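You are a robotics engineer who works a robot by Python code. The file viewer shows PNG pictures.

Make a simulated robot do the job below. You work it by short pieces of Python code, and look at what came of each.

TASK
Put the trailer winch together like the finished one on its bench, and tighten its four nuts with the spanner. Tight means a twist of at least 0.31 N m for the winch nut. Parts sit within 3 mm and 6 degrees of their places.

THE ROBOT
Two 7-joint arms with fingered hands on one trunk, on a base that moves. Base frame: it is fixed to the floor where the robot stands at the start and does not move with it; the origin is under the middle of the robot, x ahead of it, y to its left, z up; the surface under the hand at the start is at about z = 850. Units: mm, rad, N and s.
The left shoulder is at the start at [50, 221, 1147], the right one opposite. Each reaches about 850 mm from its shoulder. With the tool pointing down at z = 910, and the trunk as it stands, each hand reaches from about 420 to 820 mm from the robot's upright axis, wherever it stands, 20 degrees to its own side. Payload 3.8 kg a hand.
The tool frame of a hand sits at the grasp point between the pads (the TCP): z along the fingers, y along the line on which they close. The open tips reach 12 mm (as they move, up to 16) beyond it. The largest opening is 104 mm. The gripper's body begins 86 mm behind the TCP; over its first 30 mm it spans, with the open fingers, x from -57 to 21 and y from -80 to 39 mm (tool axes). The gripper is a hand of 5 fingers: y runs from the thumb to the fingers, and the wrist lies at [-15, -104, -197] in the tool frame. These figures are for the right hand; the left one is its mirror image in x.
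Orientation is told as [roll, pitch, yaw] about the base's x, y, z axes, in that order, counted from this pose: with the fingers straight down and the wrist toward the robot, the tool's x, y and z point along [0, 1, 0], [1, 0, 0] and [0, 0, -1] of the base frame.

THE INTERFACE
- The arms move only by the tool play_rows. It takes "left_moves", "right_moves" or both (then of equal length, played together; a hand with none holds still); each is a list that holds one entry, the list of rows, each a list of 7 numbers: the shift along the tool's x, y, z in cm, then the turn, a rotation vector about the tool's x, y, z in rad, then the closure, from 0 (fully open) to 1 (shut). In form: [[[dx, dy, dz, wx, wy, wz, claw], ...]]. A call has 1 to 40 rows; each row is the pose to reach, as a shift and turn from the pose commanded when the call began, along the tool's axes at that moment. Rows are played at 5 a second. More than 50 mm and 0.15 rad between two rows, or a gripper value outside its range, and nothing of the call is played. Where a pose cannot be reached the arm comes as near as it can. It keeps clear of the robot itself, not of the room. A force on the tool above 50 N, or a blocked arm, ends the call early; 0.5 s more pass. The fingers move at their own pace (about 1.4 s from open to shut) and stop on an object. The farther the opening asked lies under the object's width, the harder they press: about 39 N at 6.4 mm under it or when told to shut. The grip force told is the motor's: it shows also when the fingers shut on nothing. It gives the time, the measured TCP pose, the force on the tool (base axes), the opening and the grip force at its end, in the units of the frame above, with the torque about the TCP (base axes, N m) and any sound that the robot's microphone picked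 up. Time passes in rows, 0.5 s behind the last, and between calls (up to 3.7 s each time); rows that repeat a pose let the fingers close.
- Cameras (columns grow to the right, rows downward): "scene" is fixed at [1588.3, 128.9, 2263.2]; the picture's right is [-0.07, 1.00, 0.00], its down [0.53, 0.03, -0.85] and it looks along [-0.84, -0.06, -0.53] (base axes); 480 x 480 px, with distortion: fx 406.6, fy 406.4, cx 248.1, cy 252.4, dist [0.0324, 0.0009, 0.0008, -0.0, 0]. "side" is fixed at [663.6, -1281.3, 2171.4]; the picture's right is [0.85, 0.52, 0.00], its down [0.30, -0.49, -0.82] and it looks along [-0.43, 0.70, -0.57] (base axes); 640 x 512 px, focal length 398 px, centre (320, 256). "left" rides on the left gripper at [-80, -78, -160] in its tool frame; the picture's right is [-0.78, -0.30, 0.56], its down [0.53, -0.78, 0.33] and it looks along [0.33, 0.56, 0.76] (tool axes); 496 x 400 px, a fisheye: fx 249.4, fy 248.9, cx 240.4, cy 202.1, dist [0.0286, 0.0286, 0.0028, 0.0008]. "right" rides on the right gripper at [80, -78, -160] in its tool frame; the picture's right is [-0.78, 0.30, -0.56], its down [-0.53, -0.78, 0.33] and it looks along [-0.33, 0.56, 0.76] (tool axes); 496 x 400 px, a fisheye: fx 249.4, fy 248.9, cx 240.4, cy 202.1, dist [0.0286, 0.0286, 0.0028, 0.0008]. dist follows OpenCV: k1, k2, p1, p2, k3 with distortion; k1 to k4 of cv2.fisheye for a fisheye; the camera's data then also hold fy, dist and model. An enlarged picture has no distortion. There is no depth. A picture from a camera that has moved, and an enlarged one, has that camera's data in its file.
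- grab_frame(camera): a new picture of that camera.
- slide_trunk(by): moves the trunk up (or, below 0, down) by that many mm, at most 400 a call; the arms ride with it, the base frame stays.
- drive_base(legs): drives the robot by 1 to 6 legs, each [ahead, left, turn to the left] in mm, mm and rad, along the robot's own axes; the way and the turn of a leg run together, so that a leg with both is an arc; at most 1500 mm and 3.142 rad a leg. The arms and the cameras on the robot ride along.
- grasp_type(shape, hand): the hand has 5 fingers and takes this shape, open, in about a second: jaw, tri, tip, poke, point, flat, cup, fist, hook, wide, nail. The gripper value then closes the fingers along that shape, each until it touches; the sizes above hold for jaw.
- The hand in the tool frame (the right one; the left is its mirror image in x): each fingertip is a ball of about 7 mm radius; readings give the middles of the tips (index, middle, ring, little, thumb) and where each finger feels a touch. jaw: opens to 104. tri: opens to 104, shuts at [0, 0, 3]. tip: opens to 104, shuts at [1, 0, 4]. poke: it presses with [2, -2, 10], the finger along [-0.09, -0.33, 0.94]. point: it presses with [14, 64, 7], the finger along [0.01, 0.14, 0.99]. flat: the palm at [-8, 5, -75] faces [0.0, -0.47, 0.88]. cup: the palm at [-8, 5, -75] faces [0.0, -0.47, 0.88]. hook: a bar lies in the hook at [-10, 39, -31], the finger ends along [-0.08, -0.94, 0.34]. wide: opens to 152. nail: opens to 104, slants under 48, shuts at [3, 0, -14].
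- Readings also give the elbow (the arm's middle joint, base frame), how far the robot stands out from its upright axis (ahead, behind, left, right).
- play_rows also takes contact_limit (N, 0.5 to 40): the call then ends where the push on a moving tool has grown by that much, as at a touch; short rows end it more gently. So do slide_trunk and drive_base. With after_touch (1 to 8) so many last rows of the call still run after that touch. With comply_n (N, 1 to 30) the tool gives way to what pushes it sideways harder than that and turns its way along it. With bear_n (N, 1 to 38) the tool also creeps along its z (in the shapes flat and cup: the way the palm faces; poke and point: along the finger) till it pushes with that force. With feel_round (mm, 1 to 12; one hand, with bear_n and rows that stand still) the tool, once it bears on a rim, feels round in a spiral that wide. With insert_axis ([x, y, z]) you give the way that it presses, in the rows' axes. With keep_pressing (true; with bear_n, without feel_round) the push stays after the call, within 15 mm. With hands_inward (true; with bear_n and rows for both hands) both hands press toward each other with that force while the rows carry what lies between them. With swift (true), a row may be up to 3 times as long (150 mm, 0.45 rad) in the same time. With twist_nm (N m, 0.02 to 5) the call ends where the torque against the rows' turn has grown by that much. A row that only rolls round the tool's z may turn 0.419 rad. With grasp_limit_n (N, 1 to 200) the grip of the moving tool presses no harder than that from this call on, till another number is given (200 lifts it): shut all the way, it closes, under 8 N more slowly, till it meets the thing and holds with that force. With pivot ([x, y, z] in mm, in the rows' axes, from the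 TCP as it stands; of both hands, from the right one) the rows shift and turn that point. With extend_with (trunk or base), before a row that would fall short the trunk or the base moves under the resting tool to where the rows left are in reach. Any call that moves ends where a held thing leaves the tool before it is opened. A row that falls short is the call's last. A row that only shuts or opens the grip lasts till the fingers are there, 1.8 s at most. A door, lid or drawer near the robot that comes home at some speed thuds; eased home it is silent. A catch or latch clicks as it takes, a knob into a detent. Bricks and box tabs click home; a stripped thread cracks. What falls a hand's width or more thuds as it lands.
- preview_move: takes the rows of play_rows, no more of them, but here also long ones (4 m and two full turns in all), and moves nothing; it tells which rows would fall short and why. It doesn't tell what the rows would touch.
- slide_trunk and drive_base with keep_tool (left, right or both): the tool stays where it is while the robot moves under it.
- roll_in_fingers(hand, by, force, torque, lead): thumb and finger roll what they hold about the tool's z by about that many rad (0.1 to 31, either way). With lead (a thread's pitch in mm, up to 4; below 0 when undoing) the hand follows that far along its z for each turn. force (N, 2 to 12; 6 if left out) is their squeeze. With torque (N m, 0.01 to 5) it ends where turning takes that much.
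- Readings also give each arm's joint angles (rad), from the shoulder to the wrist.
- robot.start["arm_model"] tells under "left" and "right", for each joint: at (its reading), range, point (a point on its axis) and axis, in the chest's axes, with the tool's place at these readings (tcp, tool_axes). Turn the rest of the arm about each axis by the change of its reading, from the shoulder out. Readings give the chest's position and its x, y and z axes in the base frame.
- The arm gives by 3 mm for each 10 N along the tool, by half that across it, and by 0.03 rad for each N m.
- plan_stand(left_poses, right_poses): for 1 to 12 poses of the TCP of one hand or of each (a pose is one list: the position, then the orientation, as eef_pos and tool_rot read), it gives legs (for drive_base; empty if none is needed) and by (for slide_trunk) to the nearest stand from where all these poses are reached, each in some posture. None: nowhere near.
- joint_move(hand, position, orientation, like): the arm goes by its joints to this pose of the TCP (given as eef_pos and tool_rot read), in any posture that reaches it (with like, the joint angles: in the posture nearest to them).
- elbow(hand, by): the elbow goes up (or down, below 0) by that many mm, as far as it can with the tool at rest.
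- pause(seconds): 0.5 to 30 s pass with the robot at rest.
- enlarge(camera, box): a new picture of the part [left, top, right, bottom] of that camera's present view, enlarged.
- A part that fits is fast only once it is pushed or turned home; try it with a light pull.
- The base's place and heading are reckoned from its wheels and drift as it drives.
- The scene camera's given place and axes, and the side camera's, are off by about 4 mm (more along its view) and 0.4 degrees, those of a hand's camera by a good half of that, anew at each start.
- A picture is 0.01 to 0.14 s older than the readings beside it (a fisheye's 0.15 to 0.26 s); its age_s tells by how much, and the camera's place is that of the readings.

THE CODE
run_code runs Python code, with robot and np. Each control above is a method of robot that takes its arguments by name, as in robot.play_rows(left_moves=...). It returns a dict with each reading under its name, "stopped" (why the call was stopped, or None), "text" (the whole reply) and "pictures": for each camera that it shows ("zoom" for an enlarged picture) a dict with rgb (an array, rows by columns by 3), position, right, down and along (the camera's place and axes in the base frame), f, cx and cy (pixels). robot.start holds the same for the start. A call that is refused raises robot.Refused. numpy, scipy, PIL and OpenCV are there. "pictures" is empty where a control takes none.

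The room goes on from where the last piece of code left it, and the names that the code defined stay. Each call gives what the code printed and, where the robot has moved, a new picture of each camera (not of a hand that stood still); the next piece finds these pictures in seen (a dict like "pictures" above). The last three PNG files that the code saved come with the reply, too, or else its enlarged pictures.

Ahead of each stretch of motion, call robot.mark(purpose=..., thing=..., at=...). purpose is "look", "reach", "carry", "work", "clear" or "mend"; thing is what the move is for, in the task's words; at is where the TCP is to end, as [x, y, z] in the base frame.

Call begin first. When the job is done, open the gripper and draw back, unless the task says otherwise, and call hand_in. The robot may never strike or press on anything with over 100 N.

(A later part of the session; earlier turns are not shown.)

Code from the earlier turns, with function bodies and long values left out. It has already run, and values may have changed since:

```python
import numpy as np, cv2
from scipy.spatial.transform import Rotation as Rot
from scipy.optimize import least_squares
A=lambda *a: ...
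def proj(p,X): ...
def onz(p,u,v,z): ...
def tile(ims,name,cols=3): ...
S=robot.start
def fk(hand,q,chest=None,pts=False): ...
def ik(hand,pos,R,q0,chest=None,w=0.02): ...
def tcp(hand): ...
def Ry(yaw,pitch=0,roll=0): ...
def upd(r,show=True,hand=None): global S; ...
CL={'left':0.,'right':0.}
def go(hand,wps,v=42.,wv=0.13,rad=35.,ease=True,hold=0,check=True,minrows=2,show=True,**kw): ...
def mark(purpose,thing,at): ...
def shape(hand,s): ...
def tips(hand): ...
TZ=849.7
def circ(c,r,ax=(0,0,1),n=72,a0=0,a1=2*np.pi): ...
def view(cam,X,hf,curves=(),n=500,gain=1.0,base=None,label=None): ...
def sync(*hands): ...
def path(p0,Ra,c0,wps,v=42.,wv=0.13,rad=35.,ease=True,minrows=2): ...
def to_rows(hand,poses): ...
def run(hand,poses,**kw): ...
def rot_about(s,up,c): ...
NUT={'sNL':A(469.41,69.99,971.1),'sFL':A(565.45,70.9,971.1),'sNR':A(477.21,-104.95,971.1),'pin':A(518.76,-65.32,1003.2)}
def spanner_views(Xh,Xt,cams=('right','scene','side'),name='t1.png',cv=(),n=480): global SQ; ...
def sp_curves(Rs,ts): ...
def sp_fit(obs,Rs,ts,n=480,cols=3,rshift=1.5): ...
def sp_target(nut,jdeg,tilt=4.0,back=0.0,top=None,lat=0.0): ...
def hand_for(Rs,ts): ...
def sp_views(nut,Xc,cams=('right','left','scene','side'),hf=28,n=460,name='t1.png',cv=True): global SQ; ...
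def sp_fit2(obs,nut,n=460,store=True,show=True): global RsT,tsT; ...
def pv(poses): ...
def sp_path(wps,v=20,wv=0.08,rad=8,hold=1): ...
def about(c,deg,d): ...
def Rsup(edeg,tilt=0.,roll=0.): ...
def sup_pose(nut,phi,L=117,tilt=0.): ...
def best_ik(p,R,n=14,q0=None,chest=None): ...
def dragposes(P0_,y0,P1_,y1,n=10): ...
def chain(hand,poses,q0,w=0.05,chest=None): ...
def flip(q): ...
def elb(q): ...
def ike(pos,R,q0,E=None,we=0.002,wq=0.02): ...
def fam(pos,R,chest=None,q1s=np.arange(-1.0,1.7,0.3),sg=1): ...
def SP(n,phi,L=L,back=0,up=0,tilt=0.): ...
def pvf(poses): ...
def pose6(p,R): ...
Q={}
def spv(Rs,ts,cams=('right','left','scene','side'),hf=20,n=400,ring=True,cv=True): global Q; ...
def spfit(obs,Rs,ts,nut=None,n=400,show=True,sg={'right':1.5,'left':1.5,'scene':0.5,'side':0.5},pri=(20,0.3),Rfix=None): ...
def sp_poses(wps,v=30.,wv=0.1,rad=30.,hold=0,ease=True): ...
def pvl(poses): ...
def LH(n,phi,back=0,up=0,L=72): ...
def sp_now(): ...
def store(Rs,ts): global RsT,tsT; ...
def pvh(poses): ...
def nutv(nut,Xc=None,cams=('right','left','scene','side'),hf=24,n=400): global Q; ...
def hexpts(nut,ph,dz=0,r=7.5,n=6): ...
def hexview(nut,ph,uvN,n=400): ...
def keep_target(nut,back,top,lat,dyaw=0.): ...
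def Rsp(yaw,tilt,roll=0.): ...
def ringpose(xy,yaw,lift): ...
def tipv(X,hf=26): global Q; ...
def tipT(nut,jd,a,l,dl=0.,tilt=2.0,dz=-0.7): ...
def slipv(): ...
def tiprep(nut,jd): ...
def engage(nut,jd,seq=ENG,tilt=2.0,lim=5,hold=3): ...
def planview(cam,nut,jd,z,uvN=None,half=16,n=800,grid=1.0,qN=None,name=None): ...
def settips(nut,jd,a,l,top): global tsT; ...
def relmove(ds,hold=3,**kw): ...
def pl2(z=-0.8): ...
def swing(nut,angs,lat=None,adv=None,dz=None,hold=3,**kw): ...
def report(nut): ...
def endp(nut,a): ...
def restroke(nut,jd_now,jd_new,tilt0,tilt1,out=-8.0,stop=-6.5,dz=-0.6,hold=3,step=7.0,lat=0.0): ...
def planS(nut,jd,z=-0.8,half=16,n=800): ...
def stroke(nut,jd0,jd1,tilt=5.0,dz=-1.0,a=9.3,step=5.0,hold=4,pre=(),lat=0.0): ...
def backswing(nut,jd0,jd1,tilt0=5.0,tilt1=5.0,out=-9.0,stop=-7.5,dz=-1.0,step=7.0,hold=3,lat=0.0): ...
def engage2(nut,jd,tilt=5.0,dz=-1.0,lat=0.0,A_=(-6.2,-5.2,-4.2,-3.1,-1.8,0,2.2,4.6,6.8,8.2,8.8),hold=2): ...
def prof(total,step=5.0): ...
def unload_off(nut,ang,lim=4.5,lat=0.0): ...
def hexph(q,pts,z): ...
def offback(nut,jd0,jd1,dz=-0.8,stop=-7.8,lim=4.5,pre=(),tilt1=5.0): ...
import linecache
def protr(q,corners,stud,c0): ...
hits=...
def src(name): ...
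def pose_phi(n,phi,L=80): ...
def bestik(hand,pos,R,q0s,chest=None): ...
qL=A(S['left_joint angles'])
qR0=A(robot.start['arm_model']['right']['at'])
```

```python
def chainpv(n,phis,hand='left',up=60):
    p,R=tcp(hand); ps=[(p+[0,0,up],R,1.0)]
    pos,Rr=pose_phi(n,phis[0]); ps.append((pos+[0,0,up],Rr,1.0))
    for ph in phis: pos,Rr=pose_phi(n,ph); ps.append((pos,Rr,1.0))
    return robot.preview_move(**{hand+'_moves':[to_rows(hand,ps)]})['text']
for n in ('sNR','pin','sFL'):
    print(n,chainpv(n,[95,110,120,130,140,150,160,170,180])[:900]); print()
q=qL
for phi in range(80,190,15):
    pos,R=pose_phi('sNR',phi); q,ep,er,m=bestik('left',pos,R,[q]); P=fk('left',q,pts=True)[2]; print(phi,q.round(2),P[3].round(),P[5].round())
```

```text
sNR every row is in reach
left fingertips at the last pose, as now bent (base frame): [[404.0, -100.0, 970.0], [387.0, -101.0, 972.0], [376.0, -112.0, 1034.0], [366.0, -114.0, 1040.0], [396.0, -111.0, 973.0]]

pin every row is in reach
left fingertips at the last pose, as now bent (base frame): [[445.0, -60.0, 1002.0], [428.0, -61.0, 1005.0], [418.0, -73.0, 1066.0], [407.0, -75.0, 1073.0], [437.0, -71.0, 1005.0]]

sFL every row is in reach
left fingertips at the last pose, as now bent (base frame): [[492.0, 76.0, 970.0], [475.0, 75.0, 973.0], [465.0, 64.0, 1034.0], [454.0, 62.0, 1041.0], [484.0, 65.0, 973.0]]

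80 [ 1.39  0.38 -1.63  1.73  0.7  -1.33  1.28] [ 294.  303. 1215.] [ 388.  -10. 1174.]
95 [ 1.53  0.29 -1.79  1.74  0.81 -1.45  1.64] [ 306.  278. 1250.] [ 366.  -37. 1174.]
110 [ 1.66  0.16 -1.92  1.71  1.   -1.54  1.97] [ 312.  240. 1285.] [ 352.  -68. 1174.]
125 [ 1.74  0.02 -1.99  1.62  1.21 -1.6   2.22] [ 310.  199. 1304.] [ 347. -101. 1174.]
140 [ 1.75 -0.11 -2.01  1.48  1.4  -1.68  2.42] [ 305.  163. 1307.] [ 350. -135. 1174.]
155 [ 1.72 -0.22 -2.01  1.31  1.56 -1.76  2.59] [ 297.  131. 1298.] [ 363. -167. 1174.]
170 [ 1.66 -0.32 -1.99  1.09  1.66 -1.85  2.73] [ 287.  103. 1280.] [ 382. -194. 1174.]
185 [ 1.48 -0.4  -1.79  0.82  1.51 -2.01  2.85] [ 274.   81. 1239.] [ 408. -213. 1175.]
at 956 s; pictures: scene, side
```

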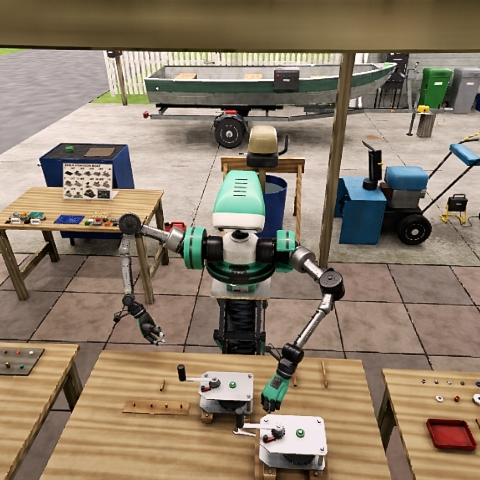

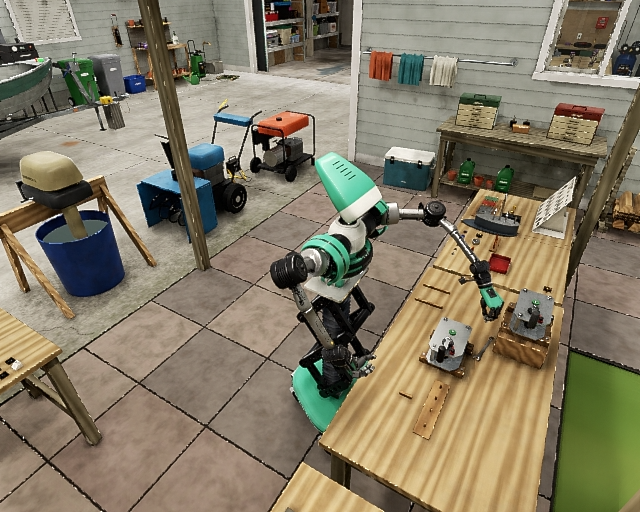

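```python
p,R=tcp('left')
def grid_tool(x,ys,zs): return [np.array([p+R@A(x,y,z) for z in np.linspace(zs[0],zs[-1],60)]) for y in ys]+[np.array([p+R@A(x,y,z) for y in np.linspace(ys[0],ys[-1],50)]) for z in zs]
im,q=view('right',p+R@A(0,-40,-90),140,grid_tool(-10,[-100,-50,0,40],[-200,-150,-100,-50,0]),n=900,gain=1.3)
im2,q2=view('side',p+R@A(0,-40,-90),140,grid_tool(-10,[-100,-50,0,40],[-200,-150,-100,-50,0]),n=900,gain=1.3)
tile([im,im2],'t1.png',2)
```

```text
at 956 s; pictures: t1.png
```

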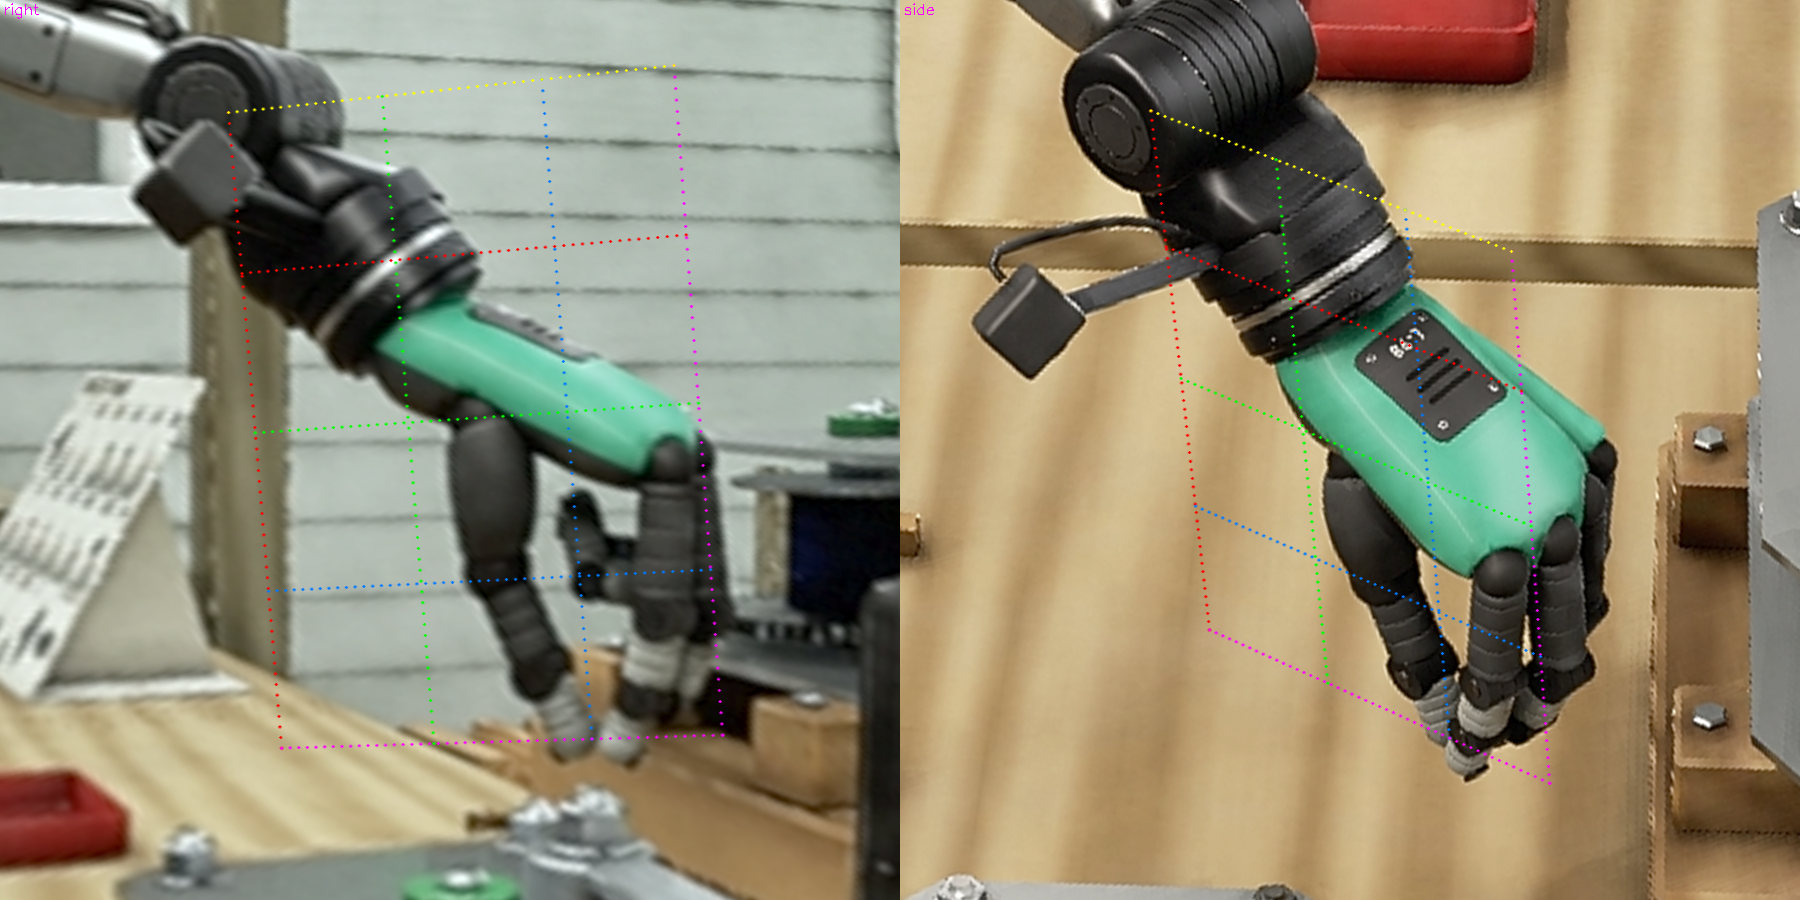

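```python
ringP=A(663.2,178.9,TZ+8)
mark('mend','spanner (reach for its ring)',ringP+[-59,6,32])
shape('left','nail')
F=A(S['left_fingertips']); Rh=Ry(np.radians(3))
hov=ringP+[-1,0,7+20]-Rh@F[0]; print(hov)
p,R=tcp('left')
go('left',[(A(hov[0]+1,hov[1]-6,955),Ry(np.radians(-8)),0.0),(hov,Rh,0.0)],v=20,wv=0.11,rad=40,hold=3)
sync('left'); T=tips('left'); print(T[[0,4]])
ims=[]
for c in ('left','side'):
    im,q=view(c,ringP+[0,0,10],40,[circ(T[0],7,n=16),circ(A(T[0][0],T[0][1],TZ+8),7,n=16)],n=700,gain=1.4); ims.append(im); Q['g',c]=q
tile(ims,'t1.png',2)
```

```text
left nail [[-0.7, 56.8, 3.0], [8.7, -6.6, -44.1], [24.9, -6.8, -55.1], [35.5, -8.6, -62.0], [0.3, -55.8, 1.2]] 94.5
[605.44 176.63 887.7 ]
L t 959.5 pos [606.9, 175.7, 886.8] rot [-0.002, 0.002, 0.048] F [1.0, 0.0, -0.2] T [-0.01, 0.02, 0.01] w 94.4 gf 0.0
    left_mean force: [-0.18, 0.0, -0.67] | right_mean force: [-0.13, -0.15, 0.0] | left joints allow a turn about the tool's z of: [0.349, -1.396]
[[660.53 178.27 882.57]
 [546.66 172.74 885.62]]
at 960 s; pictures: scene, left, side, t1.png
```

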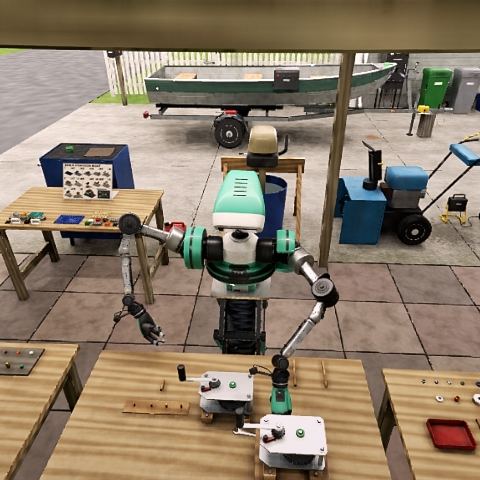

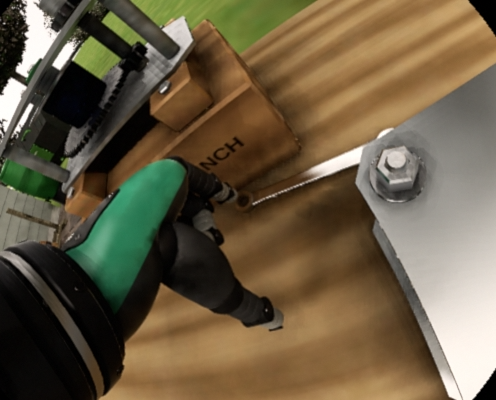

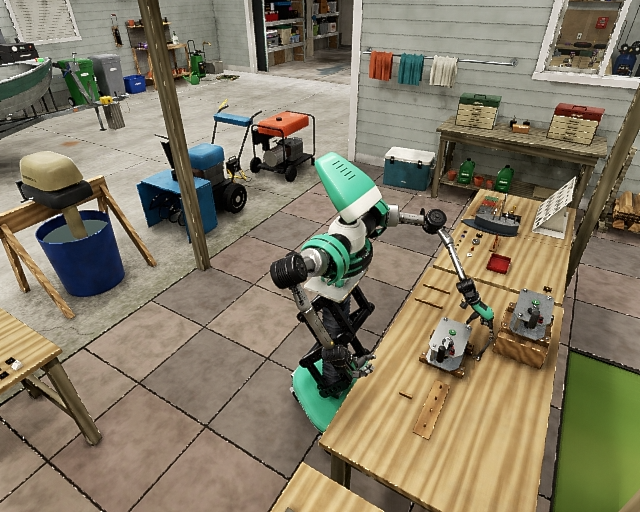

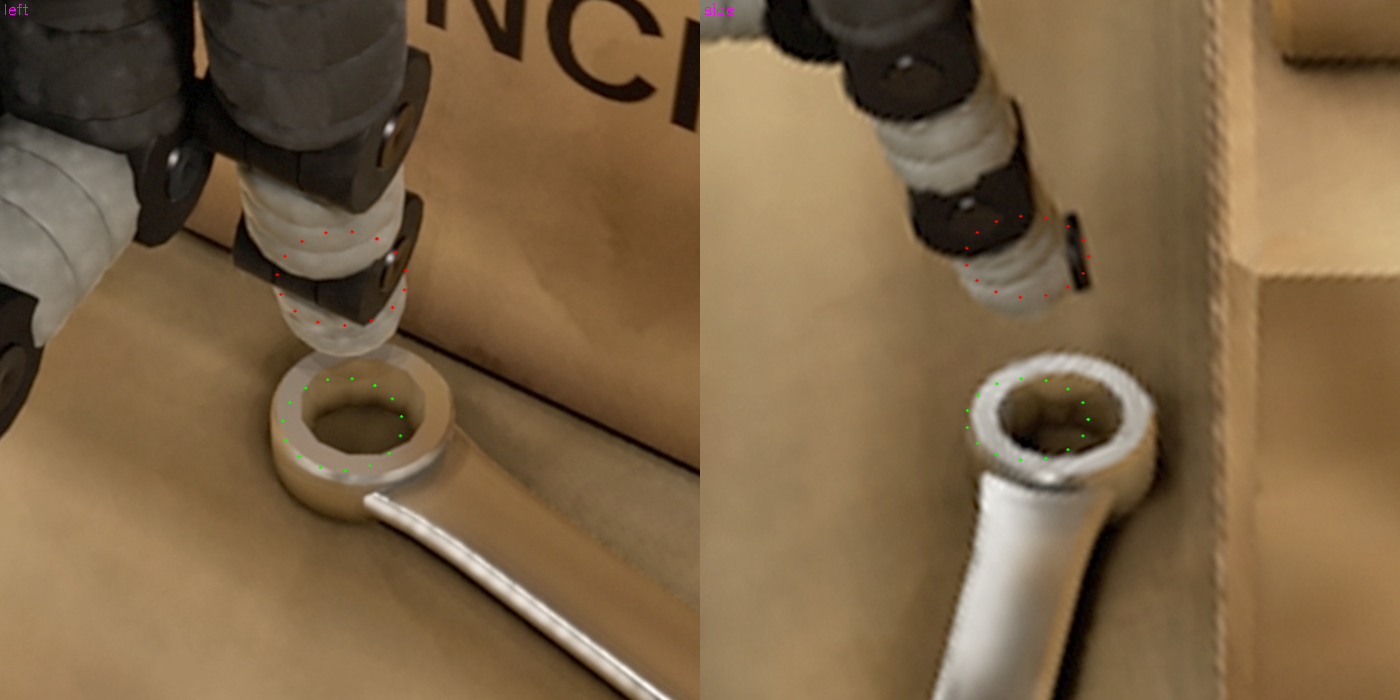

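```python
p,R=tcp('left')
mark('mend','spanner (finger into its ring)',p+[3.8,0,-21])
ps=[(p+A(x,0,-z),R,0.0) for x,z in ((1.5,3),(3,7),(3.8,11),(3.8,14.5),(3.8,17),(3.8,19),(3.8,20.5),(3.8,22),(3.8,23))]
run('left',ps,contact_limit=2.5); sync('left'); T=tips('left'); print(T[[0,4]],S['left_touch'])
ims=[]
for c in ('left','side'):
    im,q=view(c,ringP+[0,0,10],40,[circ(T[0],7,n=16)],n=500,gain=1.4); ims.append(im)
tile(ims,'t1.png',2)
```

```text
L t 962.7 pos [609.7, 175.1, 865.3] rot [-0.002, 0.001, 0.049] F [0.6, -0.2, 1.1] T [0.02, -0.01, 0.05] w 91.4 gf 0.1
STOPPED: stopped in row 9 (left hand): the force on the tool changed by as much as was asked; the commanded pose now lies on the row's line, as far along as the tool got
    left joints allow a turn about the tool's z of: [0.349, -1.396] | stopped in row 9 (left hand): the force on the tool changed by as much as was asked; the commanded pose now lies on the row's line, as far along as the tool got
[[668.87 178.13 862.79]
 [549.9  172.48 864.15]] [[-8.6, 7.3, 4.8], [10.0, 5.6, 3.4], None, None, [-0.1, -7.3, 3.3]]
at 963 s; pictures: scene, left, side, t1.png
```

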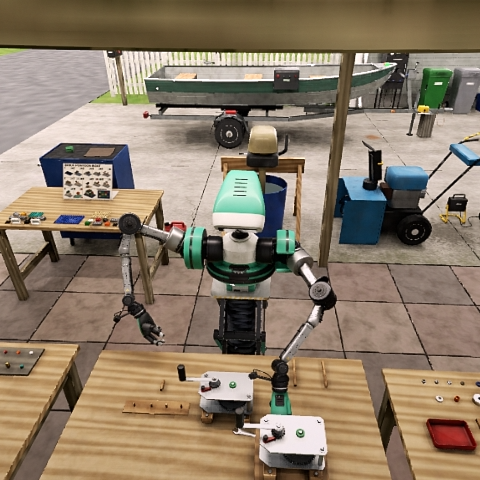

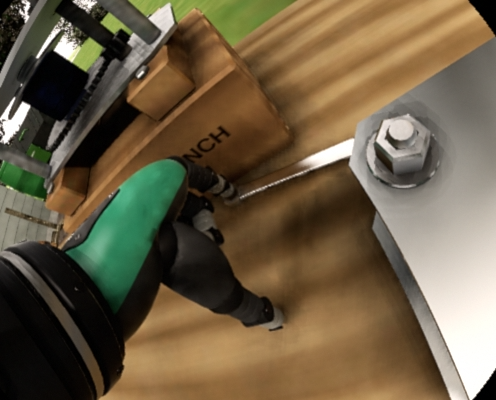

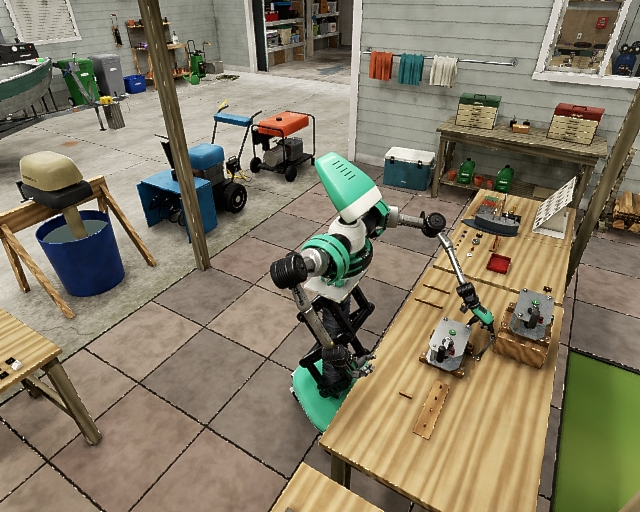

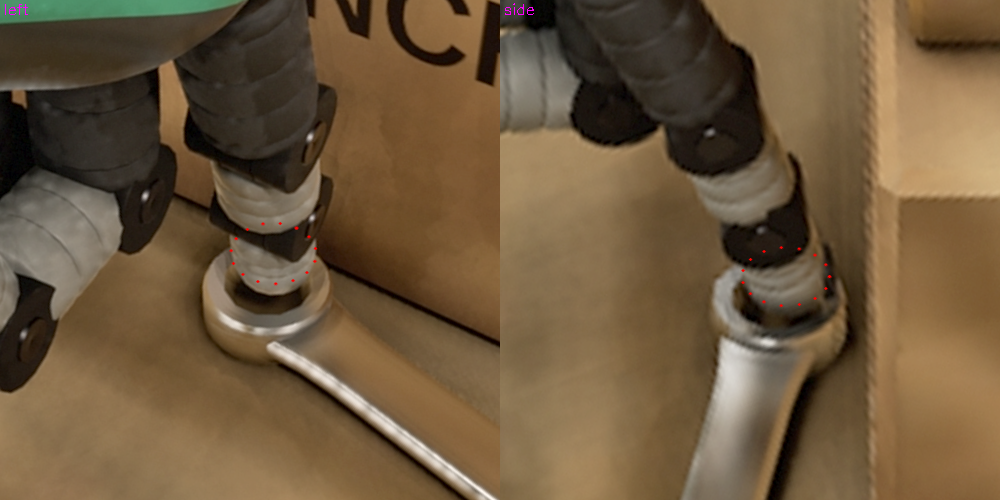

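```python
p,R=tcp('left')
mark('mend','spanner (draw it out by its ring)',p+[-56,34,-2.5])
go('left',[(p+[-5,2,-2.5],R,0.0),(p+[-56,34,-2.5],R,0.0)],v=7,rad=4,hold=2); sync('left'); T=tips('left'); print(T[[0,4]])
ims=[]
for c in ('left','side','scene'):
    im,q=view(c,A(620,140,855),110,[circ(T[0],7,n=16)],n=600,gain=1.4); ims.append(im); Q['g',c]=q
tile(ims,'t1.png',3)
```

```text
L t 965.6 pos [554.4, 210.7, 864.4] rot [-0.002, 0.001, 0.049] F [0.0, 0.0, 1.0] T [0.01, -0.03, 0.02] w 98.4 gf 0.0
    left_mean force: [0.14, -0.49, 0.5] | left_touch: [[1.7, 57.9, 4.1], -, -, -, -] | right_mean force: [0.16, -0.26, 0.45] | left joints allow a turn about the tool's z of: [0.524, -1.92]
[[612.98 213.71 861.14]
 [494.02 208.12 862.6 ]]
at 966 s; pictures: scene, left, side, t1.png
```

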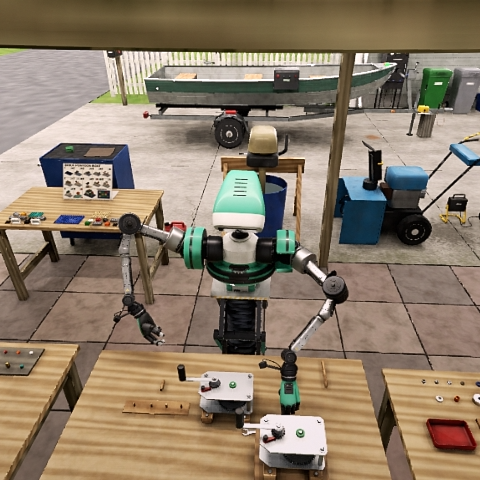

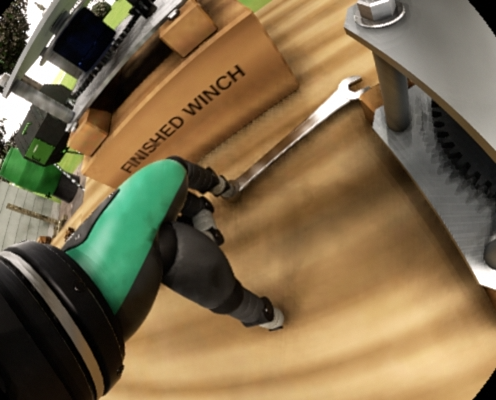

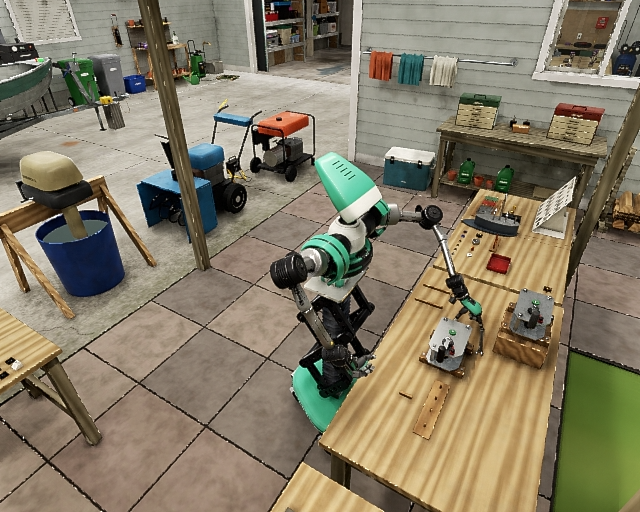

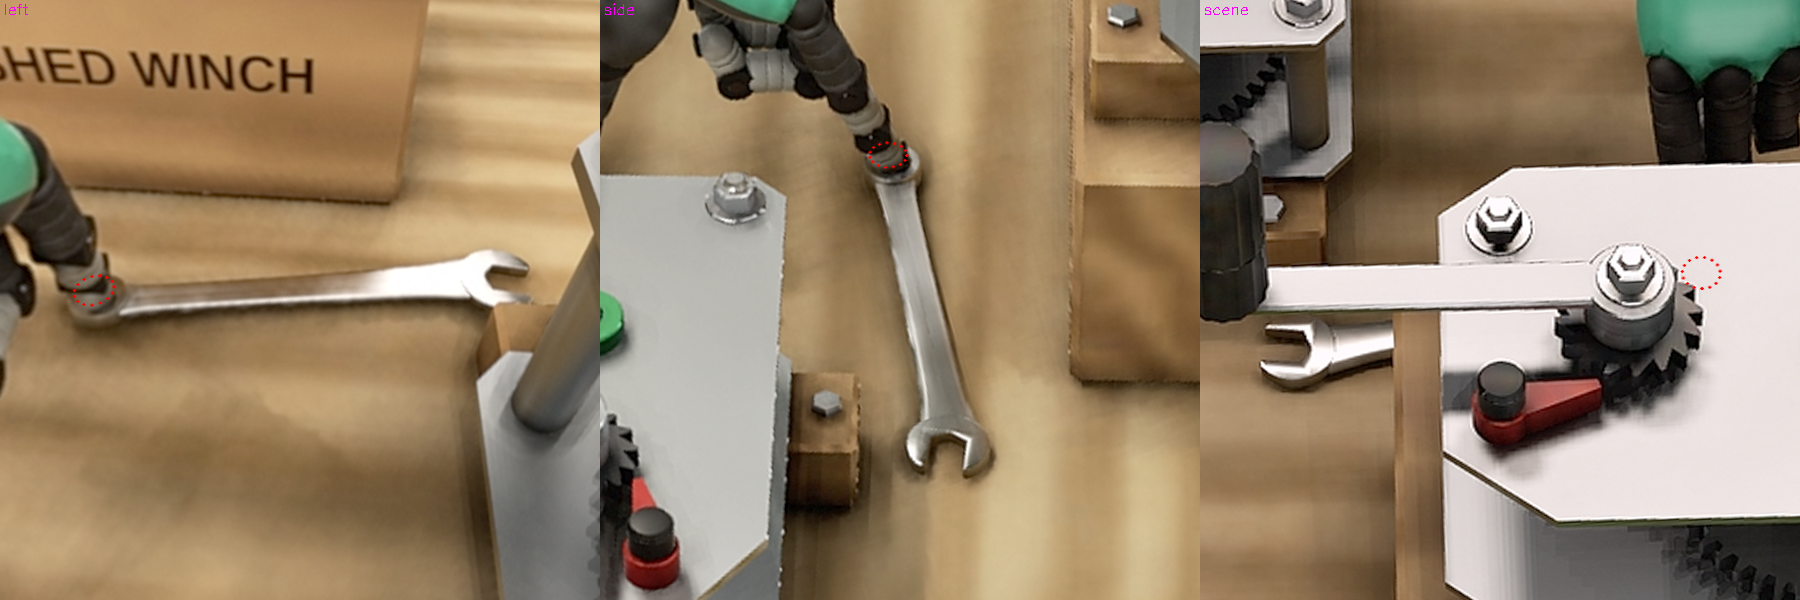

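```python
rl=onz(Q['g','left'],96,304,TZ+8); rs_=onz(Q['g','side'],293,163,TZ+8); jl=onz(Q['g','left'],503,279,TZ+5.5); js=onz(Q['g','side'],349,450,TZ+5.5); print(rl,rs_,jl,js)
ringP=(rl+rs_)/2; Rh=Ry(np.radians(9))
p,R=tcp('left'); hov=A(ringP[0],ringP[1],862.)+2.0*Rh[:,0]
mark('mend','spanner (reach for its ring to prop it on the rail)',hov)
go('left',[(p+[0,0,15],R,0.0),(A(hov[0]-14,hov[1],874),Rh,0.55),(hov,Rh,0.69)],v=10,rad=(8,14),hold=3)
sync('left'); T=tips('left'); print(tcp('left')[0],T[[0,4]],S['left_fingertips'])
ims=[]
for c in ('left','side'):
    im,q=view(c,ringP+[0,0,8],40,[np.vstack([circ(T[0],7,n=16),circ(T[4],7,n=16)]),circ(np.r_[((T[0]+T[4])/2)[:2],TZ+8],10.5,n=20)],n=700,gain=1.4); ims.append(im); Q['g',c]=q
tile(ims,'t1.png',2)
```

```text
[609.23 212.53 857.7 ] [614.99 212.87 857.7 ] [637.09  64.65 855.2 ] [639.98  61.85 855.2 ]
L t 968.6 pos [612.8, 214.4, 862.4] rot [0.002, 0.001, 0.157] F [0.2, 0.1, -0.1] T [0.01, -0.01, 0.06] w 32.9 gf 0.0
    left_mean force: [0.07, -0.05, -0.24] | right_mean force: [-0.06, 0.02, -0.27] | left joints allow a turn about the tool's z of: [0.349, -1.222]
[612.72 214.63 862.2 ] [[635.59 216.66 875.99]
 [589.48 209.29 877.01]] [[-1.6, 22.9, -13.8], [9.2, -3.5, -47.6], [24.9, -6.8, -55.1], [35.5, -8.6, -62.0], [-1.6, -23.8, -14.8]]
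at 969 s; pictures: scene, left, side, t1.png
```

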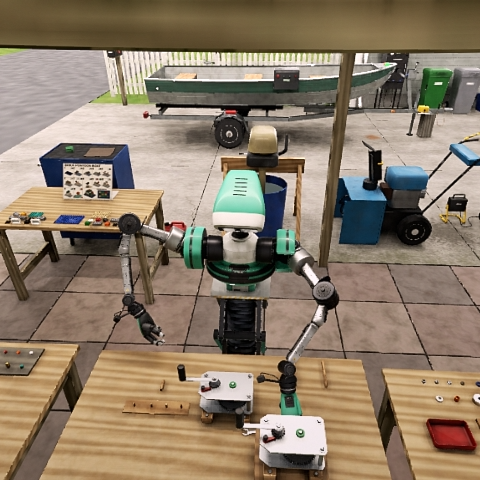

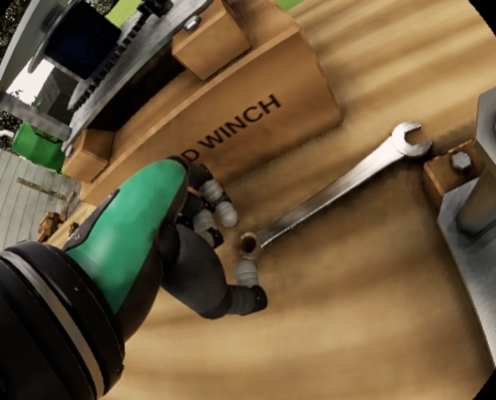

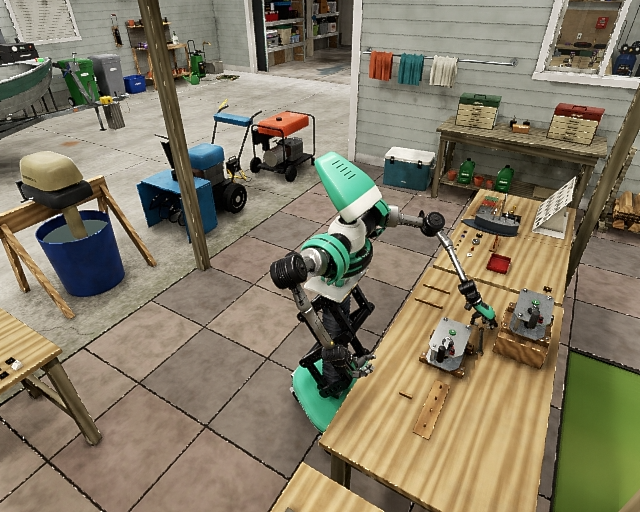

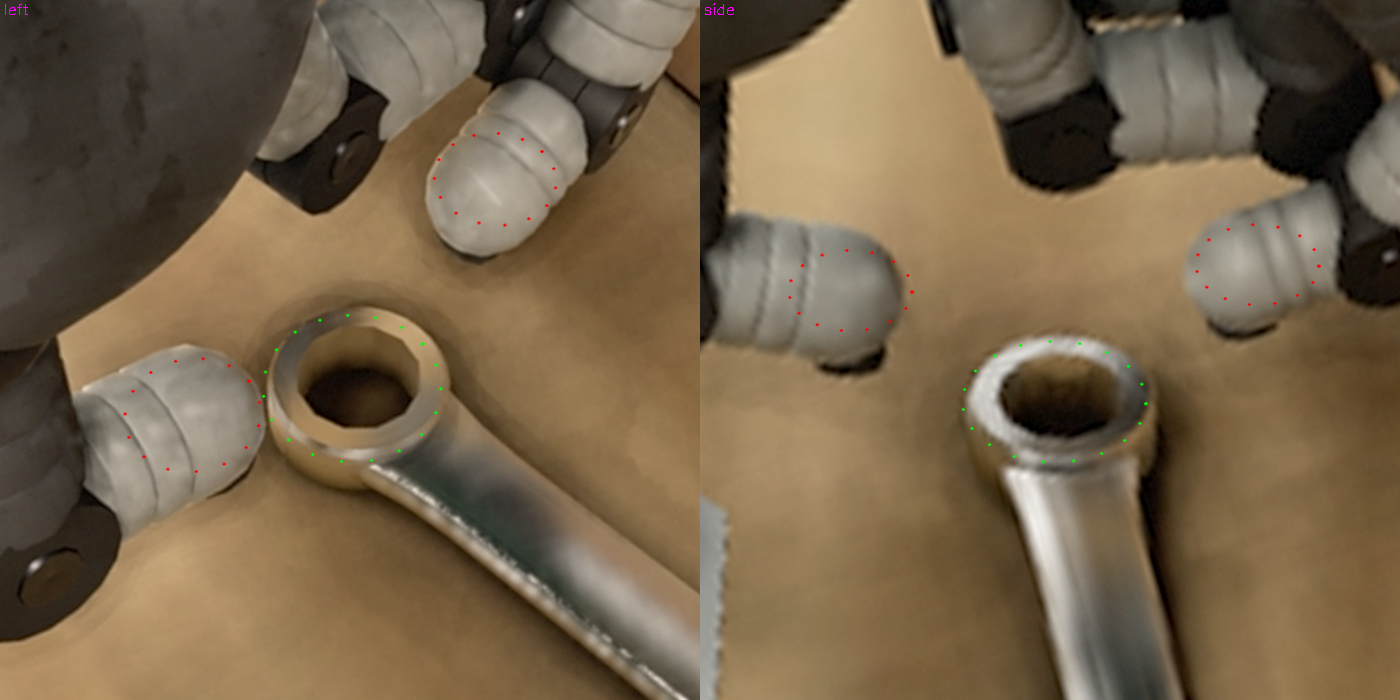

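```python
pl,Rl=tcp('left'); Pg=A(pl[0]+0.6,pl[1]+0.4,840.8)
mark('mend','spanner (pinch its ring)',Pg+[0,0,2])
ps=[(A(Pg[0],Pg[1],z),Rl,0.69) for z in (858,853,849,846.5,844.5,842.6,840.8)]
run('left',ps,contact_limit=3)
if S['left_eef_pos'][2]<846:
    r=robot.play_rows(left_moves=[[[0,0,0,0,0,0,1.0]]*3],grasp_limit_n=5,bear_n=3); CL['left']=1.0; upd(r,True,'left'); print(S['left_fingertips'])
sync('left'); T=tips('left'); ims=[]
for c in ('left','side'):
    im,q=view(c,ringP,34,[],n=500,gain=1.4); ims.append(im); Q['g',c]=q
tile(ims,'t1.png',2)
```

```text
L t 970.2 pos [612.7, 215.4, 842.1] rot [0.002, 0.0, 0.157] F [0.4, 0.9, 2.9] T [0.02, -0.01, 0.02] w 32.9 gf 0.0
    left_touch: [[-6.7, 18.6, -7.2], -, -, -, [-1.2, -24.6, -7.1]] | left joints allow a turn about the tool's z of: [0.349, -1.222]
L t 971.3 pos [612.7, 214.2, 843.1] rot [0.0, -0.003, 0.16] F [-0.2, 0.2, 3.6] T [-0.02, -0.03, 0.03] w 15.8 gf 4.9
    left_mean force: [0.6, 0.2, 3.18] | left_touch: [[-6.3, 9.3, -9.4], -, -, -, [-1.7, -10.2, -14.3]] | right_mean force: [0.09, -0.42, 0.34] | left joints allow a turn about the tool's z of: [0.349, -1.222]
[[-2.7, 14.7, -14.6], [9.2, -3.5, -47.6], [24.9, -6.8, -55.1], [35.5, -8.6, -62.0], [-1.8, -18.2, -14.9]]
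at 971 s; pictures: scene, left, side, t1.png
```

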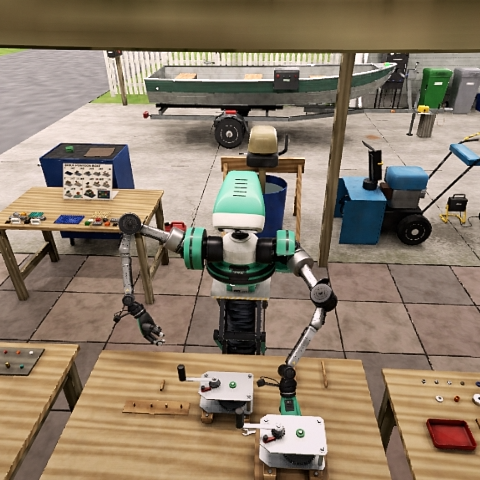

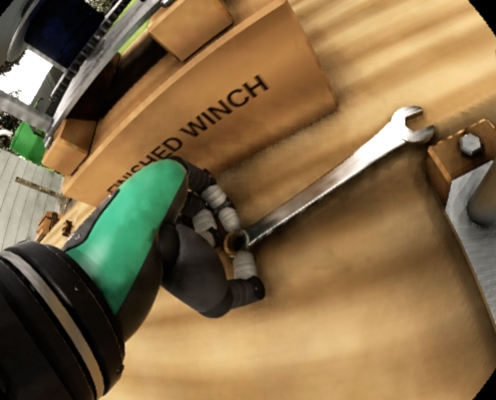

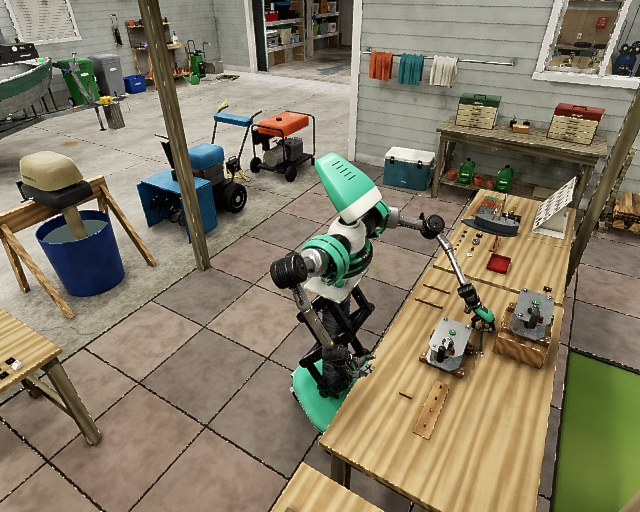

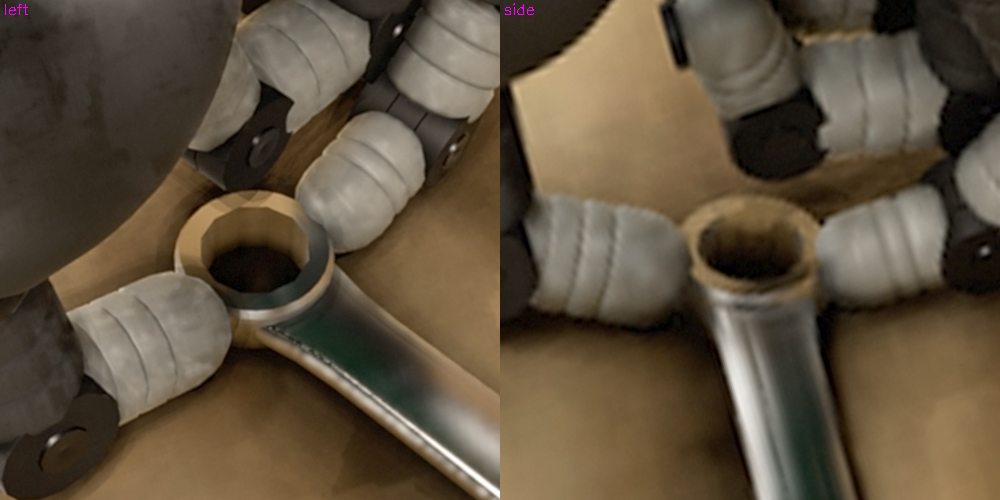

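```python
pl,Rl=tcp('left'); r0=A(612.5,214.0,856.5); h0=A(638.5,64.)
R00=Rsp(np.degrees(np.arctan2(h0[1]-r0[1],h0[0]-r0[0])),0.5)
I3=np.eye(3)
way=[(A(608,220,9),I3,1),(A(585,238,12),I3,1),(A(372,178,20),I3,1),(A(360,286,21),I3,1)]
pp=[q[0] for q in path(A(r0[0],r0[1],0),I3,1,way,v=15,rad=(5,25,60))]
h=h0.copy(); prev=r0[:2]; out=[]
for q in pp:
    for t in np.linspace(0,1,8)[1:]:
        c=prev+(q[:2]-prev)*t; d=h-c; h=c+d/np.linalg.norm(d)*152
    prev=q[:2]; out.append((q[0],q[1],q[2],h[0],h[1],np.degrees(np.arctan2(*(h-prev)[::-1]))))
out=np.array(out); print(len(out)); print(out.round(0))
```

```text
25
[[610. 217.   5. 638.  68. -80.]
 [603. 224.  10. 636.  76. -77.]
 [591. 232.  11. 633.  86. -74.]
 [576. 234.  12. 631.  92. -69.]
 [562. 231.  13. 630.  96. -63.]
 [547. 227.  13. 628.  99. -58.]
 [533. 223.  14. 625. 103. -53.]
 [519. 219.  14. 621. 107. -48.]
 [505. 215.  15. 616. 112. -43.]
 [490. 211.  16. 610. 117. -38.]
 [476. 207.  16. 603. 123. -34.]
 [462. 203.  17. 594. 128. -30.]
 [448. 199.  17. 584. 133. -26.]
 [434. 195.  18. 574. 138. -22.]
 [419. 192.  18. 563. 142. -19.]
 [404. 191.  19. 550. 146. -17.]
 [390. 193.  19. 536. 150. -16.]
 [378. 201.  20. 522. 154. -18.]
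 [370. 214.  20. 512. 158. -21.]
 [367. 228.  20. 503. 162. -26.]
 [365. 243.  21. 496. 166. -30.]
 [363. 258.  21. 488. 171. -35.]
 [362. 272.  21. 480. 177. -39.]
 [360. 282.  21. 475. 182. -41.]
 [360. 286.  21. 472. 184. -42.]]
at 971 s; pictures: none, as the robot has not moved
```

```python
way=[(A(608,220,9),I3,1),(A(585,238,12),I3,1),(A(388,168,20),I3,1),(A(384,264,22),I3,1)]
pp=[q[0] for q in path(A(r0[0],r0[1],0),I3,1,way,v=14,rad=(5,25,55))]
h=h0.copy(); prev=r0[:2]; out=[]
for q in pp:
    for t in np.linspace(0,1,8)[1:]:
        c=prev+(q[:2]-prev)*t; d=h-c; h=c+d/np.linalg.norm(d)*152
    prev=q[:2]; out.append((q[0],q[1],q[2],h[0],h[1],np.degrees(np.arctan2(*(h-prev)[::-1]))))
out=np.array(out); yw=out[:,5].copy(); yw=np.where(yw>-45,-45+(yw+45)*0.45,yw)
def ringpose(xy,yaw,lift):
    R_=Rsp(yaw,0.5+np.degrees(np.arcsin(lift/161.))); D=R_@R00.T; r=A(xy[0],xy[1],r0[2]+lift)
    return (r+D@(pl-r0),D@Rl,1.0)
ps=[ringpose(o[:2],y,o[2]) for o,y in zip(out,yw)]
ps+=[ringpose(out[-1,:2],yw[-1],z) for z in (19.5,17,15.8,15.8,15.8)]
print(len(ps),out[:,4].min(),out[-1].round(),pvh(ps))
mark('mend','spanner (prop its tail on the rail)',ps[-1][0]); run('left',ps); print(S['left_fingertips'])
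sync('left'); ims=[]
for c in ('left','side','scene'):
    im,q=view(c,A(435,218,860),100,[],n=600,gain=1.4); ims.append(im); Q['g',c]=q
tile(ims,'t1.png',3)
```

```text
30 67.31325822610737 [384. 264.  22. 500. 166. -40.] every row is in reach
L t 977.5 pos [381.4, 266.3, 858.4] rot [0.107, 0.0, 0.81] F [-1.0, 0.7, 2.1] T [0.0, -0.02, 0.0] w 14.6 gf 4.9
    left_mean force: [-0.77, 0.82, 1.0] | left_touch: [[-1.5, 8.8, -11.7], -, -, -, [-1.7, -10.1, -13.8]] | right_mean force: [0.19, 0.14, 0.11] | left joints allow a turn about the tool's z of: [1.396, -1.222]
[[-2.7, 14.7, -14.6], [9.4, -3.1, -57.5], [25.4, -4.5, -63.0], [36.4, -6.0, -69.0], [-1.5, -16.1, -15.1]]
at 978 s; pictures: scene, left, side, t1.png
```

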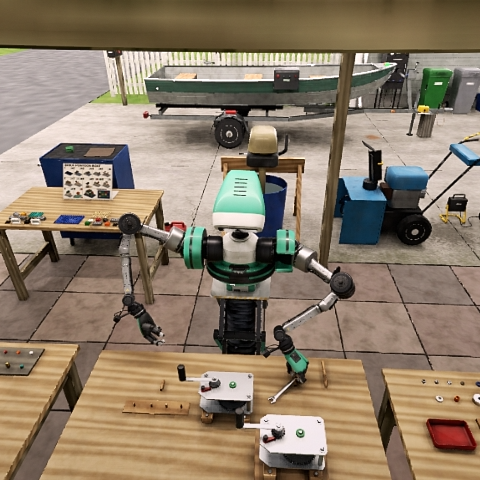

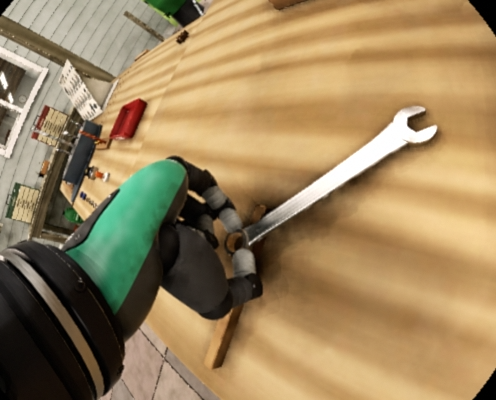

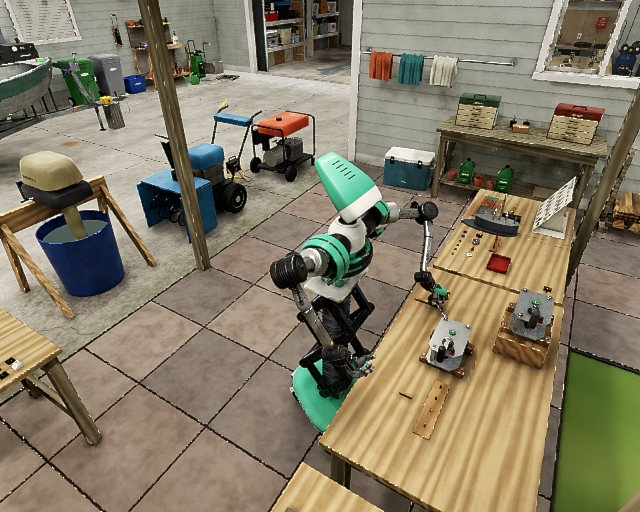

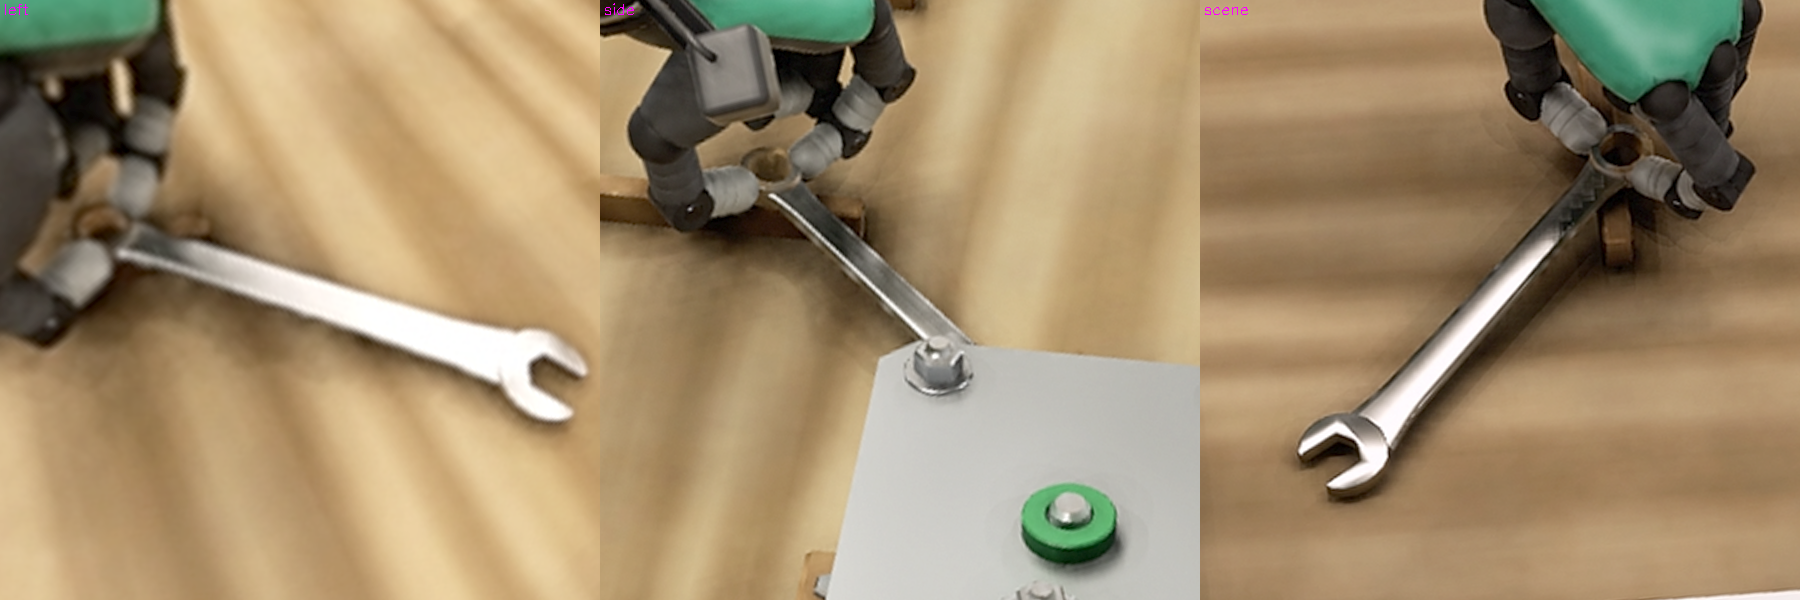

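```python
j0=onz(Q['g','scene'],142,455,TZ+6.5); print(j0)
pl,Rl=tcp('left'); hov=A(446,208,912); mark('clear','spanner',hov)
Rt=Rsp(-42,6.0)@np.diag([-1,1,-1.])
ps=[(pl,Rl,0.8),(pl+[0,0,1],Rl,0.68)]+path(pl+[0,0,1],Rl,0.68,[(pl+[0,0,32],Rl,0.68),(hov,Rt,0.68)],v=22,wv=0.12,rad=18)
run('left',ps)
shape('left','tri')
sync('left'); print(tcp('left')[0])
Rs=Rsp(-42,6.0); ts=A(j0[0],j0[1],856.3); print(src('spv')); spv(Rs,ts,hf=28)
```

```text
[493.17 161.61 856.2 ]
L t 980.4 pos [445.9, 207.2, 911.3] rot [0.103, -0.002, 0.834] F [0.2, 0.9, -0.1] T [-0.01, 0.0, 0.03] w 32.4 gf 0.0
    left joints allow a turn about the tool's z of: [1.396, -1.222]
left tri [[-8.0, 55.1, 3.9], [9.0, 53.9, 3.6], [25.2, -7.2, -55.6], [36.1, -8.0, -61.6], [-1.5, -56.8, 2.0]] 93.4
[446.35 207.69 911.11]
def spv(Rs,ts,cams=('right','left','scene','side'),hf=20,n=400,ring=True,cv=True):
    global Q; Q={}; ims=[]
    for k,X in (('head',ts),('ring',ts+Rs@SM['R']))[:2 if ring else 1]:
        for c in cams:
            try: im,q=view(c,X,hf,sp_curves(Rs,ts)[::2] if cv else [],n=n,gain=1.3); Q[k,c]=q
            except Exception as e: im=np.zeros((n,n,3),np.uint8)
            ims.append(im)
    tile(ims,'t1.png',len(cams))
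at 983 s; pictures: scene, left, side, t1.png
```

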